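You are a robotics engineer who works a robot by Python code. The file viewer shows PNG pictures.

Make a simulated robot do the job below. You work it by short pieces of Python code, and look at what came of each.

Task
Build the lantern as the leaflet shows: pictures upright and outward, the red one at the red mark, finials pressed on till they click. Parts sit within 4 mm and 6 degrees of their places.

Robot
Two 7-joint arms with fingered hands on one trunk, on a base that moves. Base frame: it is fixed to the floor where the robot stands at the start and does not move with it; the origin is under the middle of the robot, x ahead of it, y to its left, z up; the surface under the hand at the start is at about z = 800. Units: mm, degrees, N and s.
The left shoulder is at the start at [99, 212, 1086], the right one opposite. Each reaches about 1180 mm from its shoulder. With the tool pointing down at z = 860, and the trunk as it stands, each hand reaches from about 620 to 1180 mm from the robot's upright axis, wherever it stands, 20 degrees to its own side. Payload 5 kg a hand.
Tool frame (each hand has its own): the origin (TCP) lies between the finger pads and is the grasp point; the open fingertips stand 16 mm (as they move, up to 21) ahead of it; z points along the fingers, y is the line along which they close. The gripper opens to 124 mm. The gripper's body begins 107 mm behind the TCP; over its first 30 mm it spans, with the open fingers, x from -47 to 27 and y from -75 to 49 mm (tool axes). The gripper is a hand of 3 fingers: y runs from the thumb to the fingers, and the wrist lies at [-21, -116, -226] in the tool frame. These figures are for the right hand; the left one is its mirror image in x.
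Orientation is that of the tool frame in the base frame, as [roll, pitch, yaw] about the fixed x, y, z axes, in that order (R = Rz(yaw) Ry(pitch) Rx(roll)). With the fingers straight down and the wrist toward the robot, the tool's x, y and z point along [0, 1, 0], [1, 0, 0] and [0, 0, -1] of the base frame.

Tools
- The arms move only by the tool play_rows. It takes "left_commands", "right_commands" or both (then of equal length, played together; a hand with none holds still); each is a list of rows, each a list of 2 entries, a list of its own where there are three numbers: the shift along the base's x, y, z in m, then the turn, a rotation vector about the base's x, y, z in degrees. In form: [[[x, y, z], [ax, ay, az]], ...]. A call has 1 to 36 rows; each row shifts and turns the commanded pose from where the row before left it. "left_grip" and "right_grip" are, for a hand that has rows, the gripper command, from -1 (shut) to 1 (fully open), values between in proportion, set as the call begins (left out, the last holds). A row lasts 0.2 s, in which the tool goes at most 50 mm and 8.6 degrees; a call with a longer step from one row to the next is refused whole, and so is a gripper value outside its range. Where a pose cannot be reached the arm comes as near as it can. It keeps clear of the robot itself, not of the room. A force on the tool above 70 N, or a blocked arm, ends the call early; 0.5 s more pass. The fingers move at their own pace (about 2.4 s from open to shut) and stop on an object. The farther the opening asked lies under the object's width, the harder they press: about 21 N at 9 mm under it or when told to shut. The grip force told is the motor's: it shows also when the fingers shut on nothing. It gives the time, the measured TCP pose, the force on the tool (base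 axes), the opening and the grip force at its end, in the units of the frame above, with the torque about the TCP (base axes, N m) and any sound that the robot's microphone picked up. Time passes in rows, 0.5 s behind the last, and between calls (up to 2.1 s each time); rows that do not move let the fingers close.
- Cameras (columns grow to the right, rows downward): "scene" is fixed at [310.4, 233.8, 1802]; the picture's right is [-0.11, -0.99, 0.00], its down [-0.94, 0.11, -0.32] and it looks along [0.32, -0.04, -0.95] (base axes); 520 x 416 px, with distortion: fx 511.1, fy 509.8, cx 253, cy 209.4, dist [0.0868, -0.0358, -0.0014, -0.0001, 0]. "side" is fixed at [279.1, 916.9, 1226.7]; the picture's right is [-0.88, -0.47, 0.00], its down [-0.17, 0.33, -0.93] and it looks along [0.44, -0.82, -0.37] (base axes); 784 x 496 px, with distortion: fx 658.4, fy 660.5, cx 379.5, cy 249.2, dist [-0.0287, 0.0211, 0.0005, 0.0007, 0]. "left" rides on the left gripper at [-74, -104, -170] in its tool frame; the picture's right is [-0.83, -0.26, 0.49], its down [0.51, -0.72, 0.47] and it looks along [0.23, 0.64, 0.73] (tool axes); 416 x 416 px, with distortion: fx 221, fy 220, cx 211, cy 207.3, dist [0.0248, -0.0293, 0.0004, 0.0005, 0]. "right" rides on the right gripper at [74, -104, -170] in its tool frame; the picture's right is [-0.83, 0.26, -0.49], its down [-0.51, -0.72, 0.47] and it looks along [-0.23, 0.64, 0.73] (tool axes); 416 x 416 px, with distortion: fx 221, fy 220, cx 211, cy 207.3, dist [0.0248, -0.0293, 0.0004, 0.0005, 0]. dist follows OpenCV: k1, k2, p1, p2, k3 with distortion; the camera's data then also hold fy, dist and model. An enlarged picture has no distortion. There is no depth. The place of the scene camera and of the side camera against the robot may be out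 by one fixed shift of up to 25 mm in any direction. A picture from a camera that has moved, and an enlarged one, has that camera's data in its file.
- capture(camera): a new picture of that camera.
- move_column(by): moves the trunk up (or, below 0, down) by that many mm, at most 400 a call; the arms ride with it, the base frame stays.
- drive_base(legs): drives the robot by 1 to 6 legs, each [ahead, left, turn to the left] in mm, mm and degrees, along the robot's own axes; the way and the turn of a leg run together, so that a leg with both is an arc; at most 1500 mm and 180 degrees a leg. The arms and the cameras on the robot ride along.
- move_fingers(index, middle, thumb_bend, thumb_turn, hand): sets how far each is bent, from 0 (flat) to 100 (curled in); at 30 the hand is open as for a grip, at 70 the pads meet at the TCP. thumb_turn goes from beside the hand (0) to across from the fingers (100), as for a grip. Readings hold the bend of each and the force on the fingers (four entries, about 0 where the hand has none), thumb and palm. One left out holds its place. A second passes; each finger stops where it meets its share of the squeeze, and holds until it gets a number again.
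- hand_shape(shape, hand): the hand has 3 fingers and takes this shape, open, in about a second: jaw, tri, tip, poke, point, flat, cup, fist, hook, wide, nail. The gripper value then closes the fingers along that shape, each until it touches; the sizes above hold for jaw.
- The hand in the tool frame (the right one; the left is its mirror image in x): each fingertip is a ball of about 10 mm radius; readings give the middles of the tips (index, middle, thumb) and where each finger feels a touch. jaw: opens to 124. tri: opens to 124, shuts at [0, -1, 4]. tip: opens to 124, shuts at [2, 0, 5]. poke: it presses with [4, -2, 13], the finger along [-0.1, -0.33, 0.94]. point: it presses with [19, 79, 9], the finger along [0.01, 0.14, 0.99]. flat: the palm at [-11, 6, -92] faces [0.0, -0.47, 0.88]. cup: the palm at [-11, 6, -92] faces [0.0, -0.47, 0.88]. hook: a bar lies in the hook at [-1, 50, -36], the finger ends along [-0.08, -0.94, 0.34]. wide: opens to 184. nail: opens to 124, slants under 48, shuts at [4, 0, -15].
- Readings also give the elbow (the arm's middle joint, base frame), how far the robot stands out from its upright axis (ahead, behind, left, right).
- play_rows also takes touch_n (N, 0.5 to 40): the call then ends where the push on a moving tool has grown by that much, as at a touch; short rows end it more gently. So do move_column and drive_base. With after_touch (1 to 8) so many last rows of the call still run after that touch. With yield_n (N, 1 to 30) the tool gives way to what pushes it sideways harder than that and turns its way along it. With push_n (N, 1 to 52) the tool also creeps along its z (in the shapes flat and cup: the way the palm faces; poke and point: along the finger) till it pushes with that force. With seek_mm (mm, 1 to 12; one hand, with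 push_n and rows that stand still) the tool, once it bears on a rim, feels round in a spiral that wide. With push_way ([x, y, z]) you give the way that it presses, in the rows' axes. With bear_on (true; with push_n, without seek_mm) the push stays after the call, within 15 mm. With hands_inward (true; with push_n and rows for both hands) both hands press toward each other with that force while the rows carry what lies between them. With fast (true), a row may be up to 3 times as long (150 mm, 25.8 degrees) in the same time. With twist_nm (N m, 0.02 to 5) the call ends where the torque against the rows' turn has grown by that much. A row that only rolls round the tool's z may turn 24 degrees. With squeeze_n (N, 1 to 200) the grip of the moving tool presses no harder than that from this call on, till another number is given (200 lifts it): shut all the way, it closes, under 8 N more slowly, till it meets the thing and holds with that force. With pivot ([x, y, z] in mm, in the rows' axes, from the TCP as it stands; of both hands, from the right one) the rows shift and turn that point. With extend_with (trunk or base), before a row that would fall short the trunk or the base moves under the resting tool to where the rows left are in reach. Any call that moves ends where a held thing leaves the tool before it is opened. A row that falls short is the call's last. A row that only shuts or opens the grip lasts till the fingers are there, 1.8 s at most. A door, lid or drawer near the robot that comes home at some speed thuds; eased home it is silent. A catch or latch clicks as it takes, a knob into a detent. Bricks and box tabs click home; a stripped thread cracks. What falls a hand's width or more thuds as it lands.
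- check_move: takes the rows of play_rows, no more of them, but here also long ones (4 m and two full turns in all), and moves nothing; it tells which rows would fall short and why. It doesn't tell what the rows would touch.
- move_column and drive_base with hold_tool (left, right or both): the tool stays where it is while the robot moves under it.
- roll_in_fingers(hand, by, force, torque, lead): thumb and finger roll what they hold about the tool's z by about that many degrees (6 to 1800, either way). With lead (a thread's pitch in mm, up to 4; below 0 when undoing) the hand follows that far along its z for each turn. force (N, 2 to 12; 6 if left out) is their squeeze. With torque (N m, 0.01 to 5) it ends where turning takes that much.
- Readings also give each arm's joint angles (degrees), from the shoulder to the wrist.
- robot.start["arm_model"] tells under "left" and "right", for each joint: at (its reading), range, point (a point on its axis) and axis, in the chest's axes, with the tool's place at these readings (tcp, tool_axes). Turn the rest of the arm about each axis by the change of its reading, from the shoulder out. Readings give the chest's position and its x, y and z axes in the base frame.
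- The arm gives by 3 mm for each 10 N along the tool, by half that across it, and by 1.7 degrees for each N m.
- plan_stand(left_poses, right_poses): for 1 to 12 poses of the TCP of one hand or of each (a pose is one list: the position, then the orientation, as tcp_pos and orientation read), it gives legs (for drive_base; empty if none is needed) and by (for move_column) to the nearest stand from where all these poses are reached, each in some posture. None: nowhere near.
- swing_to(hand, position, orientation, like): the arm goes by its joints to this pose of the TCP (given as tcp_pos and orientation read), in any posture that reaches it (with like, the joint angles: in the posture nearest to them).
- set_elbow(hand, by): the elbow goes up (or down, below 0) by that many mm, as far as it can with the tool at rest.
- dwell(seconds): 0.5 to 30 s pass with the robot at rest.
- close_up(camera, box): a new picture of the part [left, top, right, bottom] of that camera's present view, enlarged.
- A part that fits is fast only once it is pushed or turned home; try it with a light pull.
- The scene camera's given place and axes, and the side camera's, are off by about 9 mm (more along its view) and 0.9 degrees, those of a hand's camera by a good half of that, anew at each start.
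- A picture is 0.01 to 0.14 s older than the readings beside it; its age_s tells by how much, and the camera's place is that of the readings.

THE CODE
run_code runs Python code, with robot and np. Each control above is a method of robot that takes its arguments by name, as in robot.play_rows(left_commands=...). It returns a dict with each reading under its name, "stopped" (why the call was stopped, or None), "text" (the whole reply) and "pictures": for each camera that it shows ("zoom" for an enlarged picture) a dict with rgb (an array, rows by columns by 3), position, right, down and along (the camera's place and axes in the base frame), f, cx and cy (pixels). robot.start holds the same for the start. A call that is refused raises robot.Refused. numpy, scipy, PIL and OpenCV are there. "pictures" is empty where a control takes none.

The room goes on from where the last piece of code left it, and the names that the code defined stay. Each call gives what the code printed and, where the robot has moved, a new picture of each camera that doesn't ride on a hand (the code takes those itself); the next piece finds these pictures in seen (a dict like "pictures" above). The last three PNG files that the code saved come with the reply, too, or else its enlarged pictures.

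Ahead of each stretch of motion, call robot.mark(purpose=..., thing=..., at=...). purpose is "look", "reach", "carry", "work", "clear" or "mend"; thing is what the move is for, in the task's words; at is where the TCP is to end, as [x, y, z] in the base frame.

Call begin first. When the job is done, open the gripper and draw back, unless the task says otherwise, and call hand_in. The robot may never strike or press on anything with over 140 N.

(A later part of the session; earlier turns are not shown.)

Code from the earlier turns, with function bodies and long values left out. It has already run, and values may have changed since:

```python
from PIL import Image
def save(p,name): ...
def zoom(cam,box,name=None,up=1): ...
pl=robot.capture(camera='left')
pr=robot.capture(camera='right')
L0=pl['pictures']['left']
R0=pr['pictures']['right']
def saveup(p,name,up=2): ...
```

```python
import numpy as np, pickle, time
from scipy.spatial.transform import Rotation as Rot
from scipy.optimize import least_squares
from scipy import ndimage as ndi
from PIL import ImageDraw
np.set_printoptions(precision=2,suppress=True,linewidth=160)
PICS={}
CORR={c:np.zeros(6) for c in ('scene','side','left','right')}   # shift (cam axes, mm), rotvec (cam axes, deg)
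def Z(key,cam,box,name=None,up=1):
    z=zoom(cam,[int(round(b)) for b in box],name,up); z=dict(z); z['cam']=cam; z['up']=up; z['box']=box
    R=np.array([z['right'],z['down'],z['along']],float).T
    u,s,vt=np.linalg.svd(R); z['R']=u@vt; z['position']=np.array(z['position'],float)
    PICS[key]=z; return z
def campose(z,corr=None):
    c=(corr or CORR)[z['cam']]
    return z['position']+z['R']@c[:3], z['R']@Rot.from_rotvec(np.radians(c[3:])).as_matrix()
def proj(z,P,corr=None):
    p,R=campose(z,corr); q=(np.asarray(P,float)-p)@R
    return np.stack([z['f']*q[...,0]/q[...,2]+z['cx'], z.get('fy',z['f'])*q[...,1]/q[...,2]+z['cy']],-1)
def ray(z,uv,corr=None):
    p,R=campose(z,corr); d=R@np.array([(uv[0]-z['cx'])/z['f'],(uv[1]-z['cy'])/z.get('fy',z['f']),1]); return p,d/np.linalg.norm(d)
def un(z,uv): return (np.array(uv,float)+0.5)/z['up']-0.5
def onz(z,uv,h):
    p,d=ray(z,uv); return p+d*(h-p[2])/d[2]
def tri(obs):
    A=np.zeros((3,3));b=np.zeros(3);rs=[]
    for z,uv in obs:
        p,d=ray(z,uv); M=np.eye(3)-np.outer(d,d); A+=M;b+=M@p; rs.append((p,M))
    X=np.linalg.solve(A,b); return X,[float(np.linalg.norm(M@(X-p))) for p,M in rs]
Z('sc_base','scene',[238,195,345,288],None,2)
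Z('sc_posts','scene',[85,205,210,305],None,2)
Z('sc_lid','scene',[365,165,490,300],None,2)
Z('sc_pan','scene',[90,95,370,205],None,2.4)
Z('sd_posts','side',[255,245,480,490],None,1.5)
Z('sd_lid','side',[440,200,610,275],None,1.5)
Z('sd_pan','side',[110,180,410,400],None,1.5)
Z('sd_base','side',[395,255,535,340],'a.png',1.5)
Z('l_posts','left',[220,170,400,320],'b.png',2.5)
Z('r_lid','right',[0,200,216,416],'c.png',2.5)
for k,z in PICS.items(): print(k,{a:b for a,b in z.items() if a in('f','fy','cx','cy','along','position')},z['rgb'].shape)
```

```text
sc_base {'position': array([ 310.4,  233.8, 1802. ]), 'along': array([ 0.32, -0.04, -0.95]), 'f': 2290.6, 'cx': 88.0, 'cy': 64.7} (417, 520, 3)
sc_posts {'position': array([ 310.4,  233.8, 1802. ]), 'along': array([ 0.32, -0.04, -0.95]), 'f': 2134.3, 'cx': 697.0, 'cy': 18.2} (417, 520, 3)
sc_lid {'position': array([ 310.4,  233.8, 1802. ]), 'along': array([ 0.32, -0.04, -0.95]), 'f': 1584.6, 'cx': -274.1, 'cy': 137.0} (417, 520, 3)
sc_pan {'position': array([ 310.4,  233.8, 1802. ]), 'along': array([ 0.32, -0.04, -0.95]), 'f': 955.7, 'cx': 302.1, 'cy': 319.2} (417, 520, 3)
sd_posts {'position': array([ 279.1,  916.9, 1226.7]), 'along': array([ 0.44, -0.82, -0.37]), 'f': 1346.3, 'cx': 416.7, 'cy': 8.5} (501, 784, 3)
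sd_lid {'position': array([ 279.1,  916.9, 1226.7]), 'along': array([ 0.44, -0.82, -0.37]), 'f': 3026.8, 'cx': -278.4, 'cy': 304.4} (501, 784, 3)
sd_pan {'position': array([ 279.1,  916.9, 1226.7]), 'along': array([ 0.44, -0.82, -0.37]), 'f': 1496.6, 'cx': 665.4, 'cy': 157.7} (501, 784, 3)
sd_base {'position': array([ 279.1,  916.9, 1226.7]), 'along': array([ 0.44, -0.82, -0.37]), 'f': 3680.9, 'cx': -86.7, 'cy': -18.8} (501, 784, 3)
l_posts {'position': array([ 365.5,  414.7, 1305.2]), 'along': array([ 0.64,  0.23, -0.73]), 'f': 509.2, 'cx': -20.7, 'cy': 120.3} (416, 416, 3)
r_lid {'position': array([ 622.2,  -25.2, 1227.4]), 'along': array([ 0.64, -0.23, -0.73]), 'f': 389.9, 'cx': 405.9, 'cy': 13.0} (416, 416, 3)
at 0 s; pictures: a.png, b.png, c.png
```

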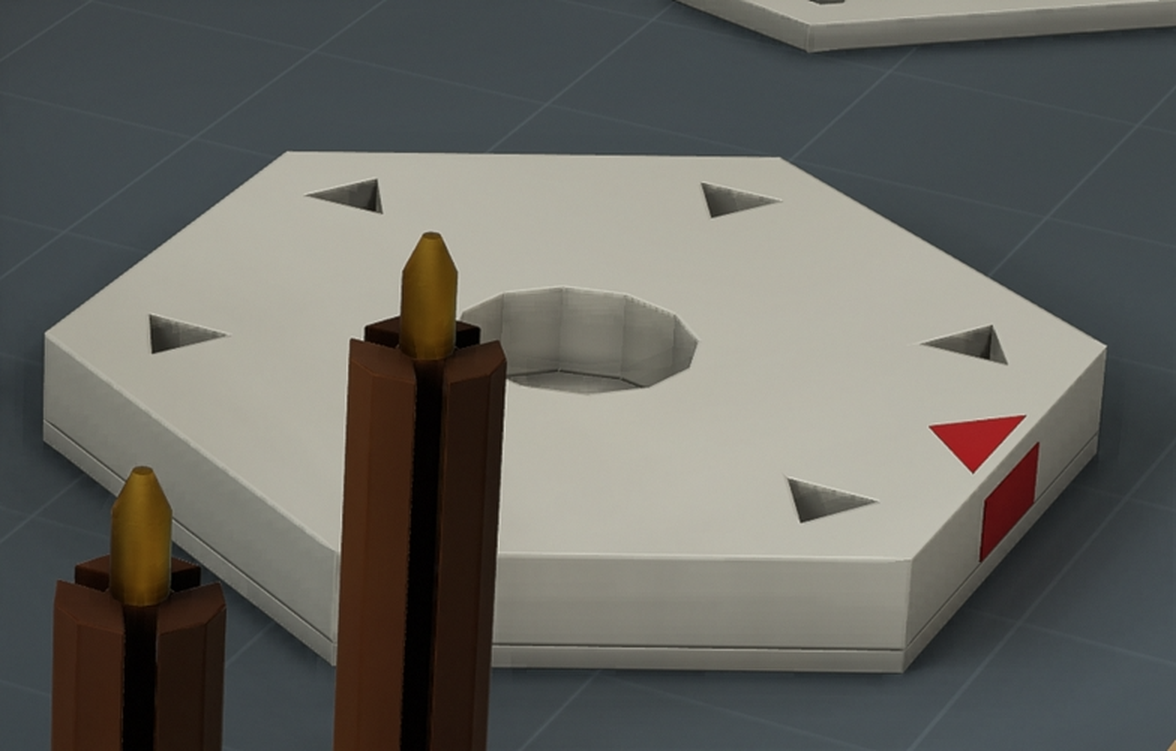

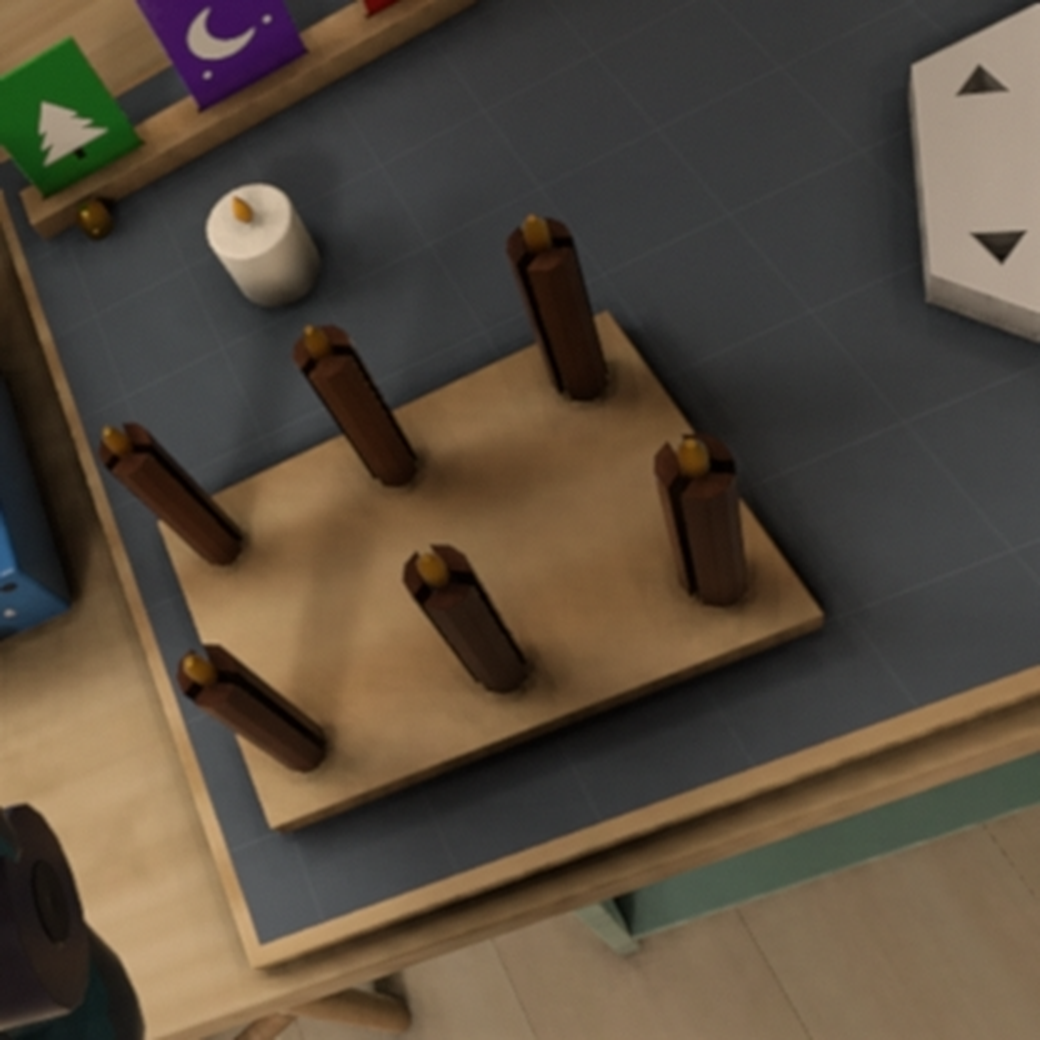

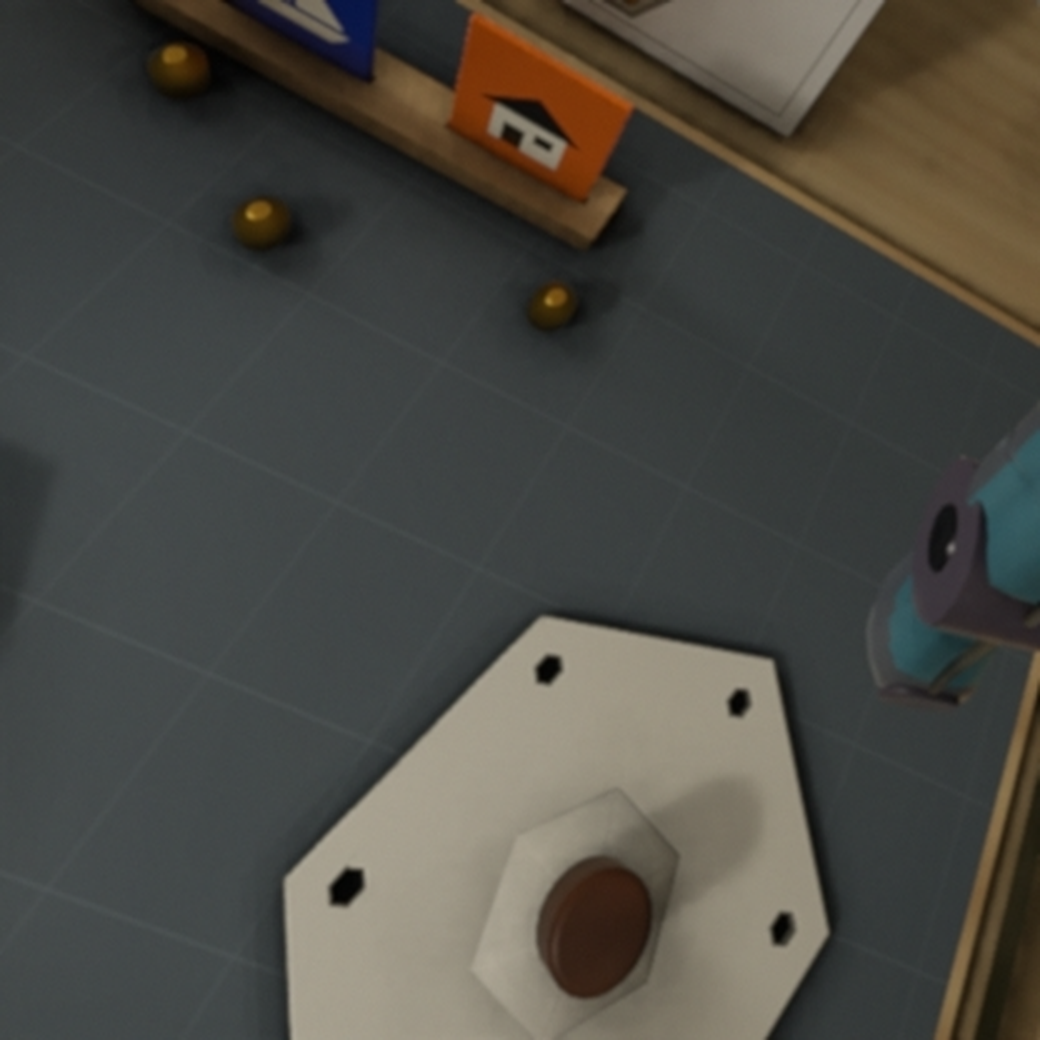

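```python
OBS=[]  # (pic key, point name, uv in zoom px, sigma px)
def add(key,d,sig=0.8):
    for n,uv in d.items():
        uv=np.array(uv,float)
        if uv.ndim==2: uv=uv.mean(0)
        OBS.append((key,n,un(PICS[key],uv),sig))
add('sc_base',{'bc0':(296,86),'bc5':(684,69),'bc4':(909,384),'bc3':(741,733),'bc2':(332,752),'bc1':(116,418),
 'bh0':[(310,165),(369,130),(371,195)],'bh5':[(619,119),(680,149),(624,184)],'bh4':[(771,391),(830,355),(833,422)],'bh3':[(657,613),(723,648),(665,685)],'bh2':[(339,664),(401,625),(402,696)],'bh1':[(192,381),(255,413),(195,449)]})
add('sd_base',{'bc2':(910,560),'bc3':(1106,346),'bc0':(45,334),'bc5':(287,152),'bc4':(780,157),
 'bh0':[(149,313),(231,335),(153,353)],'bh5':[(305,195),(377,178),(383,214)],'bh4':[(700,181),(783,202),(712,218)],'bh3':[(920,344),(993,324),(1008,365)],'bh2':[(786,476),(879,501),(802,522)]})
add('sc_lid',{'lc0':(275,133),'lc5':(505,77),'lc4':(697,241),'lc3':(660,471),'lc2':(418,533),'lc1':(226,359),'lh0':(311,165),'lh5':(497,120),'lh4':(651,253),'lh3':(620,437),'lh2':(428,486),'lh1':(273,346)})
add('sd_lid',{'lc0':(105,404),'lc5':(175,299),'lc3':(718,365),'lc2':(679,479),'lc1':(355,500),'lh0':(164,400),'lh5':(220,315),'lh3':(660,368),'lh2':(626,458),'lh1':(367,476)})
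add('r_lid',{'lc0':(543,615),'lc5':(774,659),'lc4':(830,932),'lc1':(284,879),'lh0':(548,669),'lh5':(739,702),'lh4':(782,929),'lh1':(346,887)})
add('sc_posts',{'pt0':(95,131),'pt1':(450,115),'pt2':(803,101),'pt3':(74,524),'pt4':(440,504),'pt5':(805,490),'rBR':(958,160),'rFR':(966,694),'rFL':(122,731)})
add('sd_posts',{'pt0':(357,225),'pt1':(498,133),'pt2':(617,57),'pt3':(597,299),'pt4':(724,195),'pt5':(830,110),'rBL':(276,571),'rFL':(624,712),'rFR':(897,396)})
add('l_posts',{'pt0':(108,432),'pt1':(310,331),'pt2':(533,220),'pt3':(190,661),'pt4':(427,559),'pt5':(690,443),'rBR':(608,312),'rFR':(823,615),'rFL':(273,828),'rBL':(158,525),'bc0':(911,66),'bh0':[(980,64),(957,95),(1008,94)],'bh1':[(971,233),(1027,230),(1002,264)]})
add('sc_pan',{'gL':(33,369),'gR':(165,364),'vL':(239,360),'vR':(370,355),'rL':(444,351),'rR':(573,347),'yL':(646,343),'yR':(777,339),'uL':(849,334),'uR':(980,331),'oL':(1053,326),'oR':(1182,323)},1.0)
add('sd_pan',{'gR':(263,354),'vL':(339,320),'vR':(455,267),'rL':(518,237),'rR':(615,193),'yL':(668,167),'yR':(752,129),'uL':(797,108),'uR':(870,75),'oL':(908,57),'oR':(972,29)},1.0)
add('r_lid',{'oL':(473,19),'oR':(634,109)},1.0)
names=sorted(set(o[1] for o in OBS))
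for n in names:
    ob=[(PICS[o[0]],o[2]) for o in OBS if o[1]==n]
    if len(ob)>1:
        X,e=tri(ob); print(n,X,np.round(e,1))
Z('sd_lf','side',[290,0,550,165],'a.png',1.5)
Z('sc_rf','scene',[400,10,520,145],'b.png',2)
Z('sc_lf','scene',[0,180,120,360],'c.png',2)
```

```text
bc0 [640.87 175.87 828.46] [6.1 4.6 9. ]
bc2 [491.02 180.43 830.66] [0.9 0.9]
bc3 [485.73  92.95 830.88] [1.3 1.3]
bc4 [558.61  44.89 831.15] [1.8 1.8]
bc5 [637.06  83.36 830.64] [2.1 2.1]
bh0 [621.07 165.86 828.62] [5.9 4.8 9. ]
bh1 [577.33 195.3  791.04] [0.2 0.2]
bh2 [509.35 167.65 830.72] [0.9 0.9]
bh3 [505.21 102.93 831.02] [1.2 1.2]
bh4 [559.89  66.35 830.89] [1.8 1.8]
bh5 [618.72  95.7  830.9 ] [1.9 1.9]
gR [821.13 424.54 907.95] [2.1 2.1]
lc0 [653.66 -71.44 823.62] [6.4 5.5 6.2]
lc1 [578.46 -41.14 824.36] [5.8 5.8 5.9]
lc2 [519.75 -98.81 817.43] [2.7 2.7]
lc3 [ 531.66 -180.19  817.45] [3.1 3.1]
lc4 [ 598.34 -198.26  834.76] [4.2 4.2]
lc5 [ 665.98 -152.02  822.63] [6.  5.8 5.9]
lh0 [641.26 -80.84 823.82] [6.5 6.  6.5]
lh1 [580.8  -56.88 824.43] [6.  6.  6.2]
lh2 [ 534.51 -105.03  817.87] [2.7 2.7]
lh3 [ 543.96 -169.81  817.91] [3. 3.]
lh4 [ 595.41 -181.18  837.71] [4.3 4.3]
lh5 [ 650.88 -145.55  823.11] [6.3 5.9 6.2]
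oL [786.73  44.78 915.88] [8.1 4.9 7.9]
oR [784.31 -12.16 914.5 ] [7.2 4.4 6.7]
pt0 [600.8  483.93 943.77] [ 9.   2.1 10.1]
pt1 [597.21 409.51 942.86] [ 8.5  3.  10.1]
pt2 [593.28 334.75 941.81] [7.5 3.7 9.7]
pt3 [516.5  488.92 944.79] [8.9 1.3 9.4]
pt4 [512.96 414.67 943.37] [8.6 2.3 9.8]
pt5 [509.1  339.95 941.79] [7.7 3.2 9.5]
rBL [615.29 512.64 834.74] [1.7 1.7]
rBR [634.47 309.58 769.87] [1.6 1.6]
rFL [495.68 511.82 828.38] [8.5 0.9 9. ]
rFR [485.33 319.99 825.67] [7.6 3.3 9.6]
rL [812.55 302.39 909.4 ] [1.4 1.4]
rR [808.81 246.31 909.15] [1.8 1.8]
uL [800.58 125.52 910.81] [1.6 1.6]
uR [796.61  68.45 910.42] [2.2 2.2]
vL [818.57 391.85 908.54] [1.5 1.5]
vR [815.12 334.95 908.3 ] [1.8 1.8]
yL [806.21 214.28 910.51] [1.6 1.6]
yR [802.58 157.26 910.08] [2.1 2.1]
at 0 s; pictures: a.png, b.png, c.png
```

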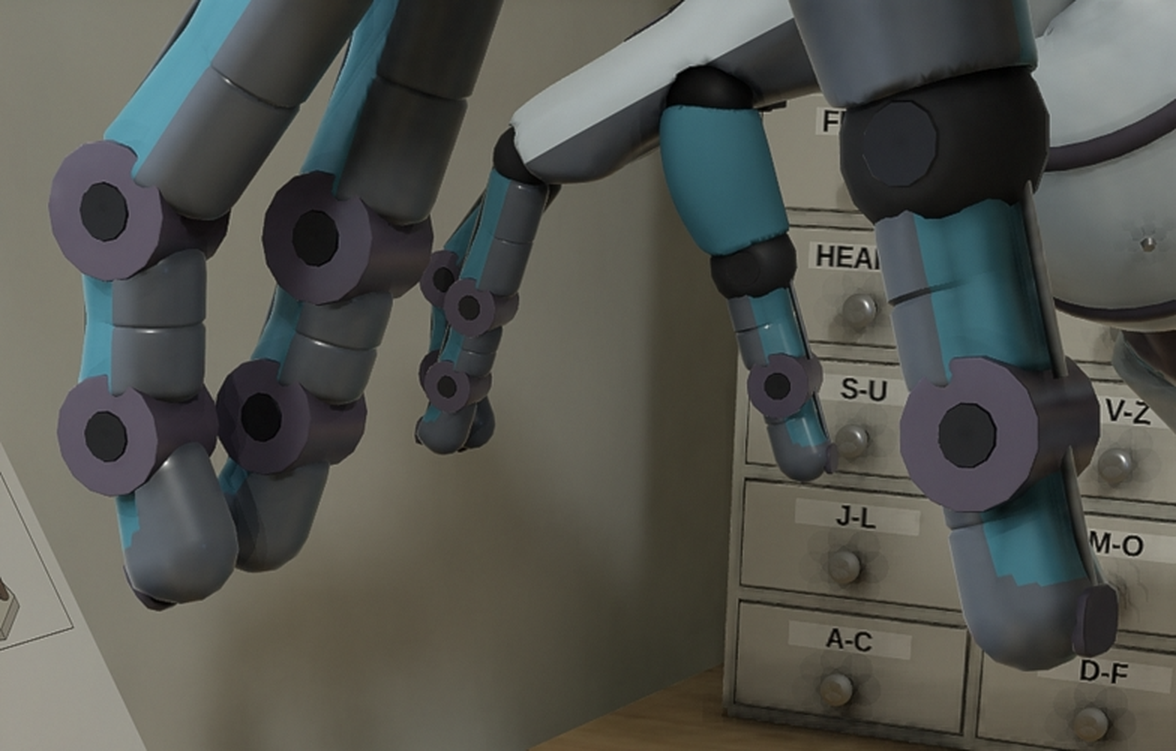

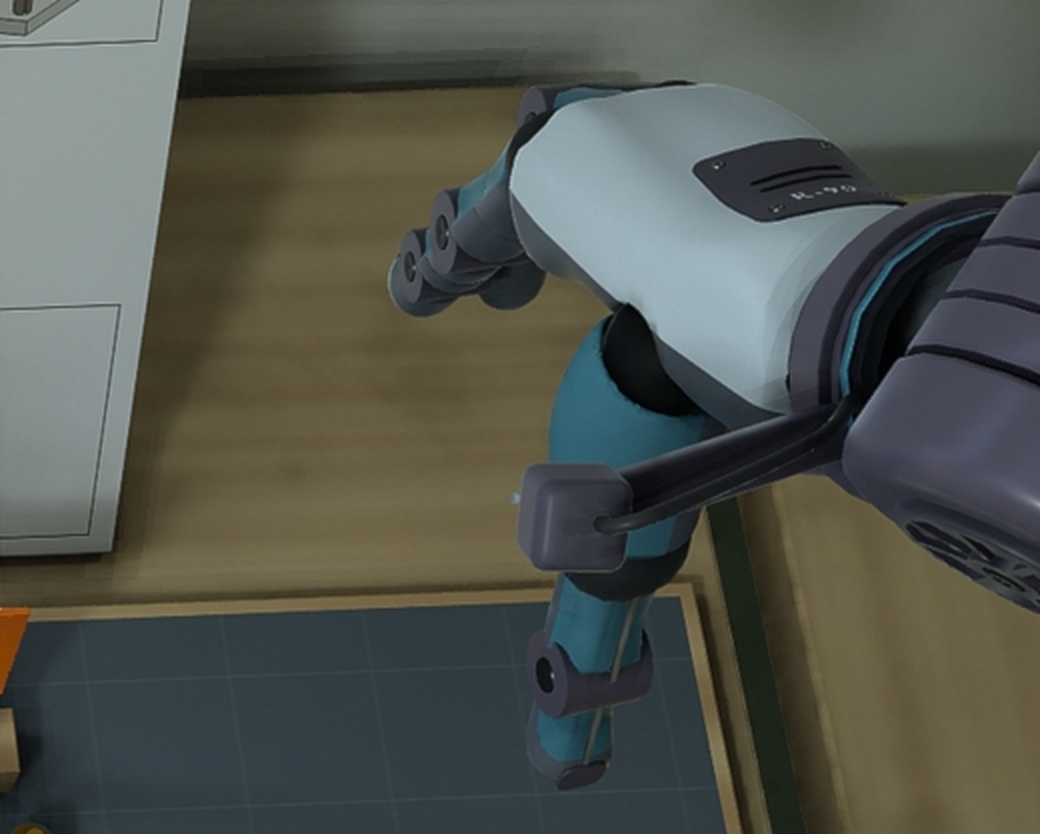

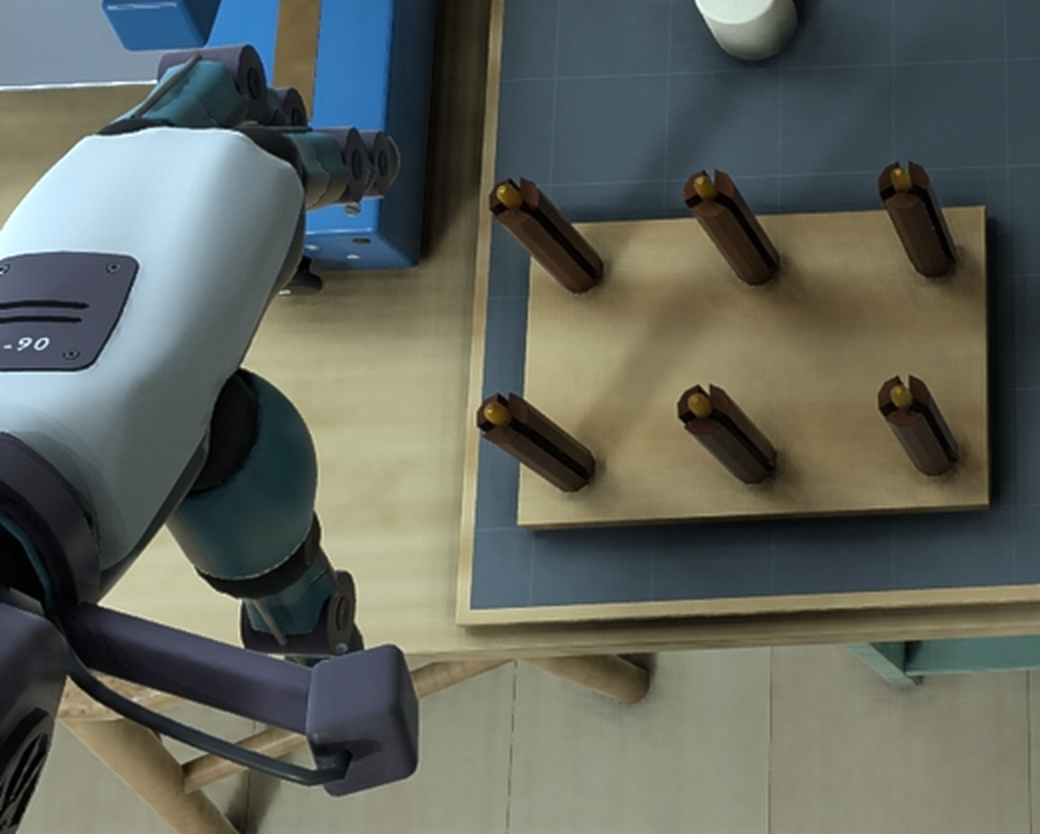

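```python
def Rm(o): return Rot.from_euler('xyz',o,degrees=True).as_matrix()
S=robot.start
KNOWN={}
for h in ('left','right'):
    R=Rm(S[h+'_orientation']); p=np.array(S[h+'_tcp_pos'])
    for n,t in zip(('i','m','t'),S[h+'_fingertips']): KNOWN[h[0]+'f'+n]=(p+R@np.array(t),1.2)
add('sd_lf',{'lfm':(183,548),'lfi':(267,524),'lft':(1024,608),'rfi':(441,430),'rfm':(472,424),'rft':(801,456)},1.5)
add('sc_rf',{'rfi':(418,287),'rfm':(512,280),'rft':(562,752)},1.5)
CAMS=['scene','side','left','right']
def runBA(verbose=True):
    global PT,PAR
    names=sorted(set(o[1] for o in OBS))
    struct=lambda n: n[:2] in('bc','bh','lc','lh')
    free=[n for n in names if not struct(n) and (n in KNOWN or sum(o[1]==n for o in OBS)>1)]
    X0=[KNOWN[n][0] if n in KNOWN else tri([(PICS[o[0]],o[2]) for o in OBS if o[1]==n])[0] for n in free]
    par0=np.array([563,134,-3,825,87,65, 590,-125,-18,812,80,65],float)
    x0=np.r_[np.concatenate([CORR[c] for c in CAMS]),np.zeros(3),par0,np.ravel(X0)]
    def unpack(x):
        corr={c:x[6*i:6*i+6] for i,c in enumerate(CAMS)}; sh=x[24:27]; par=x[27:39]
        P={n:x[39+3*i:42+3*i] for i,n in enumerate(free)}
        for pre,q in (('b',par[:6]),('l',par[6:])):
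            for k in range(6):
                a=np.radians(q[2]+30+60*k)
                P[pre+'c%d'%k]=np.array([q[0]+q[4]*np.cos(a),q[1]+q[4]*np.sin(a),q[3]])
                P[pre+'h%d'%k]=np.array([q[0]+q[5]*np.cos(a),q[1]+q[5]*np.sin(a),q[3]])
        return corr,sh,par,P
    def res(x):
        corr,sh,par,P=unpack(x); r=[]
        for k,n,uv,s in OBS:
            if n in P: r.extend((proj(PICS[k],P[n],corr)-uv)/s)
        for c,k in (('scene','sc_base'),('side','sd_base')):
            r.extend((corr[c][:3]-PICS[k]['R'].T@sh)/6); r.extend(corr[c][3:]/0.6)
        for c in ('left','right'): r.extend(corr[c][:3]/3); r.extend(corr[c][3:]/0.35)
        r.extend(sh/12)
        for n,(p,s) in KNOWN.items():
            if n in P: r.extend((P[n]-p)/s)
        for grp,s in ((['pt%d'%i for i in range(6)],0.2),(['rBL','rBR','rFL','rFR'],0.2),([a+b for a in 'gvryuo' for b in 'LR'],0.4)):
            zs=np.array([P[n][2] for n in grp if n in P]); r.extend((zs-zs.mean())/s)
        r.append((par[5]-par[11])/0.1)
        return np.array(r)
    s=least_squares(res,x0,loss='soft_l1',f_scale=1.5)
    corr,sh,PAR,PT=unpack(s.x)
    for c in CAMS: CORR[c]=corr[c].copy()
    cov=np.linalg.inv(s.jac.T@s.jac); sd=np.sqrt(np.diag(cov))
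    if verbose:
        print('rms',np.sqrt(np.mean(s.fun**2))); 
        for c in CAMS: print(c,CORR[c])
        print('shift',sh); print('base',PAR[:6],sd[27:33]); print('lid',PAR[6:],sd[33:39])
        for n in free: print(n,PT[n],(PT[n]-KNOWN[n][0]) if n in KNOWN else '')
runBA()
```

```text
rms 0.4947024134670474
scene [-12.36   9.01 -10.08  -0.01  -0.05  -0.69]
side [  0.53   5.   -17.01  -0.18   0.11  -0.18]
left [ 0.46 -0.7  -4.56 -0.25 -0.04 -0.04]
right [ 0.06 -0.83  3.13  0.15  0.17  0.15]
shift [-8.52 13.1   3.67]
base [555.43 144.11  -3.14 828.68  88.06  66.06] [0.96 1.08 0.11 1.05 0.32 0.24]
lid [ 589.02 -119.86    8.59  814.75   82.21   66.1 ] [1.01 1.1  0.12 1.17 0.32 0.25]
gR [810.11 442.22 908.54] 
lfi [ 538.85  479.5  1131.45] [-1.35 -0.6  -0.35]
lfm [ 540.47  504.48 1131.13] [0.67 0.18 1.13]
lft [ 398.24  489.32 1132.83] [ 0.94  0.32 -0.37]
oL [787.59  50.03 908.65] 
oR [784.97  -7.7  908.5 ] 
pt0 [594.54 492.82 941.61] 
pt1 [590.68 417.69 941.64] 
pt2 [586.36 342.75 941.65] 
pt3 [509.77 497.34 941.65] 
pt4 [506.16 422.19 941.61] 
pt5 [501.94 347.17 941.57] 
rBL [616.66 515.45 822.71] 
rBR [606.95 319.57 822.76] 
rFL [488.49 520.53 822.8 ] 
rFR [478.22 326.49 822.78] 
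rL [802.88 318.66 908.64] 
rR [799.58 262.41 908.56] 
rfi [ 797.98  -90.1  1051.77] [-0.22  0.29  0.32]
rfm [ 797.96 -116.37 1050.9 ] [-0.04 -0.57  0.3 ]
rft [ 654.07  -98.68 1052.76] [-0.13  0.51 -1.31]
uL [792.87 139.68 908.73] 
uR [789.38  82.41 908.65] 
vL [807.78 409.02 908.58] 
vR [804.75 352.03 908.48] 
yL [797.85 229.3  908.76] 
yR [794.56 172.18 908.66]
at 0 s; pictures: none, as the robot has not moved
```

```python
AM=robot.start['arm_model']
def rodr(a,t):
    K=np.array([[0,-a[2],a[1]],[a[2],0,-a[0]],[-a[1],a[0],0]]); return np.eye(3)+np.sin(t)*K+(1-np.cos(t))*K@K
ARM={}
for h in ('left','right'):
    m=AM[h]; ax=np.array(m['axis']); ax/=np.linalg.norm(ax,axis=1)[:,None]
    T=np.array(m['tool_axes']).T; u,s,vt=np.linalg.svd(T)
    ARM[h]=dict(at=np.array(m['at']),rng=np.array(m['range']),pt=np.array(m['point']),ax=ax,tcp=np.array(m['tcp']),T=u@vt)
def fk(h,q,chest):
    A=ARM[h]; p,R=chest[0].copy(),chest[1].copy(); pts=[];axs=[]
    for i in range(7):
        pts.append(p+R@A['pt'][i]); axs.append(R@A['ax'][i])
        Ri=rodr(A['ax'][i],np.radians(q[i]-A['at'][i])); p=p+R@(A['pt'][i]-Ri@A['pt'][i]); R=R@Ri
    return p+R@A['tcp'],R@A['T'],np.array(pts),np.array(axs)
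CH0=(np.array(S['chest position']),np.array(S['chest axes']).T)
for h in ARM:
    p,R,pts,axs=fk(h,ARM[h]['at'],CH0); print(p); print(pts); print((pts[5]-p)@R, axs[6]@R)
def Rpsi(psi): return Rm([180,0,90+psi])
def ik(h,p,R,chest,q0,it=60,marg=3):
    A=ARM[h]; q=np.array(q0,float); lo=A['rng'][:,0]+marg; hi=A['rng'][:,1]-marg
    for _ in range(it):
        pp,RR,pts,axs=fk(h,q,chest)
        e=np.r_[(p-pp)/300,Rot.from_matrix(R@RR.T).as_rotvec()]
        if np.linalg.norm(e)<1e-3: return q,True
        J=np.vstack([np.cross(axs,pp-pts).T/300,axs.T]); w=np.ones(7)
        for _ in range(3):
            Jw=J*w; dq=np.degrees(Jw.T@np.linalg.solve(Jw@Jw.T+1e-3*np.eye(6),e))
            bad=((q<=lo+1e-6)&(dq<0))|((q>=hi-1e-6)&(dq>0))
            if not bad.any(): break
            w[bad]=0
        dq*=min(1,20/max(1e-9,np.abs(dq).max())); q=np.clip(q+dq,lo,hi)
    return q,False
def pose(p,psi): return list(map(float,p))+[180.,0.,float((90+psi+180)%360-180)]
for name,lp in (('all',[pose([555,144,930],a) for a in (0,-60,-120,-180)]+[pose([810,470,900],0),pose([505,497,915],-30),pose([800,110,900],0)]),
                ('180',[pose([612,141,1000],-183),pose([612,141,920],-183)]),
                ('120',[pose([586,192,1000],-123),pose([586,192,920],-123),pose([790,110,900],0)])):
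    try: print(name,robot.plan_stand(left_poses=lp))
    except Exception as e: print(name,e)
```

```text
[ 468.04  489.   1134.94]
[[  98.65  128.3  1085.7 ]
 [  98.65  212.1  1085.7 ]
 [  96.97  353.5  1061.04]
 [ 115.37  688.5  1031.12]
 [ 200.03  652.8  1144.27]
 [ 352.25  510.4  1360.38]
 [ 385.34  510.4  1316.5 ]]
[  21.37 -115.79 -225.44] [-0.  -0.6 -0.8]
[ 726.42  -99.5  1055.13]
[[  98.65 -127.6  1085.7 ]
 [  98.65 -211.3  1085.7 ]
 [ 215.72 -287.   1051.67]
 [ 508.74 -442.7   993.85]
 [ 565.15 -345.3  1086.64]
 [ 610.74 -120.8  1280.73]
 [ 643.85 -120.8  1236.71]]
[ -21.36 -115.77 -225.54] [-0.   0.6  0.8]
all {'stopped': None, 'text': 'legs: []\nby: 100.0', 'legs': [], 'by': 100.0, 'pictures': {}}
180 {'stopped': None, 'text': 'legs: []\nby: 0.0', 'legs': [], 'by': 0.0, 'pictures': {}}
120 {'stopped': None, 'text': 'legs: []\nby: 0.0', 'legs': [], 'by': 0.0, 'pictures': {}}
at 0 s; pictures: scene, side
```

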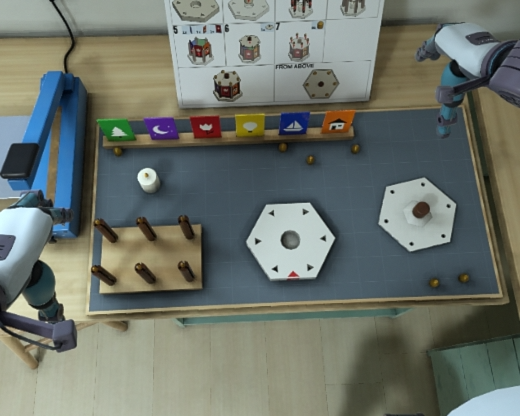

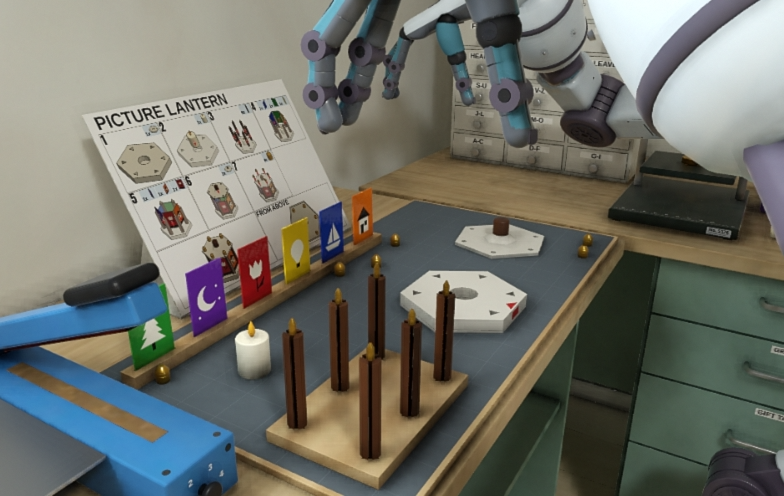

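```python
def margin(h,q):
    r=ARM[h]['rng']; return np.minimum(q-r[:,0],r[:,1]-q)
rng=np.random.default_rng(0)
def best(h,p,psi,chest,n=14):
    out=None
    for i in range(n):
        q0=ARM[h]['at']+rng.normal(size=7)*np.array([40,30,50,15,60,30,60])*(i>0)
        q0=np.clip(q0,ARM[h]['rng'][:,0]+5,ARM[h]['rng'][:,1]-5)
        for m in (25,15,8,2):
            if out is not None and m<=out[0]: break
            q,ok=ik(h,np.array(p,float),Rpsi(psi),chest,q0,40,m)
            if ok: out=(m,q,fk(h,q,chest)[2][3]); break
        if out is not None and out[0]==25: break
    return out
tests=[('left',[505,497,905],-3),('left',[500,347,990],-3),('left',[500,114,990],27),('left',[500,114,990],-33),('left',[810,470,1000],-3),('left',[612,141,1030],-183),('left',[586,192,1030],-123),('left',[498,147,1030],-3),
       ('right',[583,93,1030],117),('right',[797,200,1000],-3),('right',[589,-120,840],0),('right',[555,144,980],0),('right',[440,-130,820],0),('right',[440,-130,820],60)]
t0=time.time()
for dz,dx in ((0,0),(150,-30),(280,-70)):
    ch=(CH0[0]+np.array([dx,0,dz]),CH0[1]); print('dz',dz)
    for h,p,psi in tests:
        b=best(h,p,psi,ch,6); print('  ',h,p,psi,None if b is None else (b[0],np.round(b[1]),np.round(b[2])))
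print(time.time()-t0)
```

```text
dz 0
   left [505, 497, 905] -3 (8, array([ 22.,  57.,  44., 134.,  70., -95.,  16.]), array([ 65., 628., 849.]))
   left [500, 347, 990] -3 None
   left [500, 114, 990] 27 None
   left [500, 114, 990] -33 None
   left [810, 470, 1000] -3 (25, array([  1., 120.,  32.,  95., 100., -47.,  23.]), array([ 272.,  617., 1276.]))
   left [612, 141, 1030] -183 (2, array([ -21.,  145.,   66.,   98.,  145., -105., -125.]), array([ 453.,  460., 1295.]))
   left [586, 192, 1030] -123 (25, array([136.,  57., -81., 108., 135., -90., -66.]), array([ 382.,  596., 1140.]))
   left [498, 147, 1030] -3 None
   right [583, 93, 1030] 117 (25, array([117.,  23., -57., 105., 110., -90., -32.]), array([ 549., -367., 1030.]))
   right [797, 200, 1000] -3 (25, array([137.,   8., -87.,  87.,  64., -90.,  81.]), array([ 568., -242., 1180.]))
   right [589, -120, 840] 0 (2, array([  86.,   45.,  -49.,  140.,   40., -107.,   68.]), array([ 387., -531.,  874.]))
   right [555, 144, 980] 0 (15, array([143.,  16., -88., 125.,  72., -98., 107.]), array([ 548., -306., 1225.]))
   right [440, -130, 820] 0 None
   right [440, -130, 820] 60 None
dz 150
   left [505, 497, 905] -3 (8, array([ 17.,  47.,  32., 129.,  55., -82.,   8.]), array([ -2., 577., 933.]))
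   left [500, 347, 990] -3 None
   left [500, 114, 990] 27 None
   left [500, 114, 990] -33 None
   left [810, 470, 1000] -3 (25, array([-14., 122.,  32.,  92.,  91., -33.,  30.]), array([ 297.,  608., 1383.]))
   left [612, 141, 1030] -183 (15, array([ 143.,   35., -111.,   97.,  132., -100., -126.]), array([ 465.,  461., 1340.]))
   left [586, 192, 1030] -123 (25, array([111.,  55., -68., 108., 120., -89., -70.]), array([ 361.,  587., 1171.]))
   left [498, 147, 1030] -3 None
   right [583, 93, 1030] 117 (25, array([101.,  22., -56., 104.,  97., -90., -40.]), array([ 489., -364., 1063.]))
   right [797, 200, 1000] -3 (25, array([119.,   7., -82.,  85.,  46., -89.,  78.]), array([ 545., -235., 1182.]))
   right [589, -120, 840] 0 (8, array([ 74.,  46., -57., 132.,  24., -91.,  66.]), array([ 299., -538.,  970.]))
   right [555, 144, 980] 0 (15, array([125.,  16., -93., 123.,  52., -98., 106.]), array([ 538., -309., 1228.]))
   right [440, -130, 820] 0 None
   right [440, -130, 820] 60 (2, array([ 58.,  63., -46., 140.,  54., -59.,   5.]), array([ 180., -625., 1019.]))
dz 280
   left [505, 497, 905] -3 (25, array([ 16.,  49.,  18., 119.,  47., -65.,   8.]), array([ -44.,  578., 1064.]))
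   left [500, 347, 990] -3 (8, array([ 29.,  65.,  -4., 135.,  40., -71.,  41.]), array([  39.,  644., 1157.]))
   left [500, 114, 990] 27 (2, array([-41., 145.,  52., 136.,  46., -87., 137.]), array([ 432.,  463., 1434.]))
   left [500, 114, 990] -33 (8, array([-35., 129.,  44., 136.,  32., -43.,  79.]), array([ 342.,  566., 1446.]))
   left [810, 470, 1000] -3 (25, array([ 77.,  49., -27.,  83.,  50., -68.,  10.]), array([ 266.,  560., 1136.]))
   left [612, 141, 1030] -183 (15, array([ 127.,   33., -105.,   88.,  120.,  -99., -130.]), array([ 450.,  442., 1364.]))
   left [586, 192, 1030] -123 (25, array([116.,  53., -89.,  99., 120., -77., -83.]), array([ 341.,  572., 1309.]))
   left [498, 147, 1030] -3 (2, array([-25., 135.,  38., 141.,  36., -62., 111.]), array([ 352.,  535., 1511.]))
   right [583, 93, 1030] 117 (25, array([ 94.,  22., -59.,  96.,  90., -86., -52.]), array([ 423., -359., 1136.]))
   right [797, 200, 1000] -3 (25, array([100.,   2., -69.,  75.,  25., -85.,  66.]), array([ 464., -197., 1164.]))
   right [589, -120, 840] 0 (25, array([ 69.,  44., -62., 117.,  16., -76.,  65.]), array([ 243., -520., 1067.]))
   right [555, 144, 980] 0 (25, array([ 117.,   16., -102.,  115.,   40.,  -90.,  104.]), array([ 491., -310., 1284.]))
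   right [440, -130, 820] 0 (8, array([ 57.,  51., -65., 132.,   4., -80.,  74.]), array([ 160., -562., 1066.]))
   right [440, -130, 820] 60 (15, array([ 56.,  57., -55., 125.,  49., -48.,  -3.]), array([ 144., -597., 1105.]))
8.911853790283203
at 0 s; pictures: none, as the robot has not moved
```

```python
tests=[('left',[505,497,905],-3),('left',[500,347,990],-3),('left',[500,114,990],27),('left',[500,114,990],-33),('left',[810,470,1000],-3),('left',[612,141,1030],-183),('left',[612,141,910],-183),('left',[586,192,1030],-123),('left',[498,147,1030],-3),('left',[790,440,820],-90),
       ('right',[583,93,1030],117),('right',[797,200,1000],-3),('right',[589,-120,840],0),('right',[555,144,980],0),('right',[440,-130,820],0),('right',[440,-130,820],60),('right',[770,130,820],90),('right',[555,210,960],90)]
t0=time.time()
for dz,dx,dy in ((100,-200,0),(200,-150,0),(200,-220,0),(280,-150,0),(280,-220,0),(200,-220,100),(200,-300,0)):
    ch=(CH0[0]+np.array([dx,dy,dz]),CH0[1])
    print((dz,dx,dy),[ (lambda b: None if b is None else b[0])(best(h,p,psi,ch,5)) for h,p,psi in tests])
print(time.time()-t0)
```

```text
(100, -200, 0) [25, 15, 15, 15, 15, 8, None, 2, 15, None, 25, 15, 25, 25, 8, 15, None, 25]
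(200, -150, 0) [25, 15, 15, 15, 25, 15, 15, 25, 8, None, 25, 15, 25, 25, 8, 15, 15, 25]
(200, -220, 0) [25, 25, 25, 25, 25, None, 15, 25, 15, None, 25, 8, 25, 25, 15, 25, None, 25]
(280, -150, 0) [25, 15, 15, 15, 25, None, 15, 25, 8, None, 25, 15, 25, 25, 15, 25, None, 25]
(280, -220, 0) [25, 25, 25, 25, 25, 15, 15, 25, 15, None, 25, 8, 25, 25, 25, 25, None, 25]
(200, -220, 100) [25, 15, 25, 15, 25, 8, None, 25, 8, None, 25, 25, 25, 25, 15, 25, None, 25]
(200, -300, 0) [25, 25, 25, 25, None, None, None, 15, 25, None, 25, None, 25, 25, 25, 25, None, 25]
16.069225788116455
at 0 s; pictures: none, as the robot has not moved
```

```python
def box_around(cam,P,half,aspect=None):
    # box in the camera's present (distorted) view around world point P
    if cam in('scene','side'): p=robot.start['pictures'][cam]
    else: p=robot.capture(camera=cam)['pictures'][cam]
    z=dict(p); z['cam']=cam; R=np.array([z['right'],z['down'],z['along']],float).T; z['R']=R; z['position']=np.array(z['position'],float)
    c,Rc=campose(z); q=(np.array(P,float)-c)@Rc; x,y=q[0]/q[2],q[1]/q[2]; k=z['dist']; r2=x*x+y*y; s=1+k[0]*r2+k[1]*r2*r2
    u=z['f']*x*s+z['cx']; v=z['fy']*y*s+z['cy']; H,W=z['rgb'].shape[:2]
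    hw=half; hh=half*H/W
    u=min(max(u,hw),W-hw); v=min(max(v,hh),H-hh)
    return [u-hw,v-hh,u+hw,v+hh]
def ZP(key,cam,P,half=None,name=None,up=None):
    half=half or {'scene':43,'side':65}.get(cam,35); up=up or {'scene':2,'side':1.5}.get(cam,2.5)
    return Z(key,cam,box_around(cam,P,half),name,up)
ZP('sd_cand','side',[705,400,835],name='a.png')
ZP('sc_cand','scene',[735,410,835],name='b.png')
ZP('sd_p3','side',[510,497,880],half=110,name='c.png')
for k in ('sd_cand','sc_cand','sd_p3'): print(PICS[k]['f'],PICS[k]['box'])
```

```text
3952.4 [np.float64(199.57985826195124), np.float64(304.2639728123794), np.float64(329.57985826195124), np.float64(386.508870771563)]
3091.0 [np.float64(108.86261810442687), np.float64(133.0198108316616), np.float64(194.86261810442687), np.float64(201.8198108316616)]
2339.0 [np.float64(260.3018043203018), np.float64(333.06366391081485), np.float64(480.3018043203018), np.float64(472.24733738020257)]
at 0 s; pictures: a.png, b.png, c.png
```

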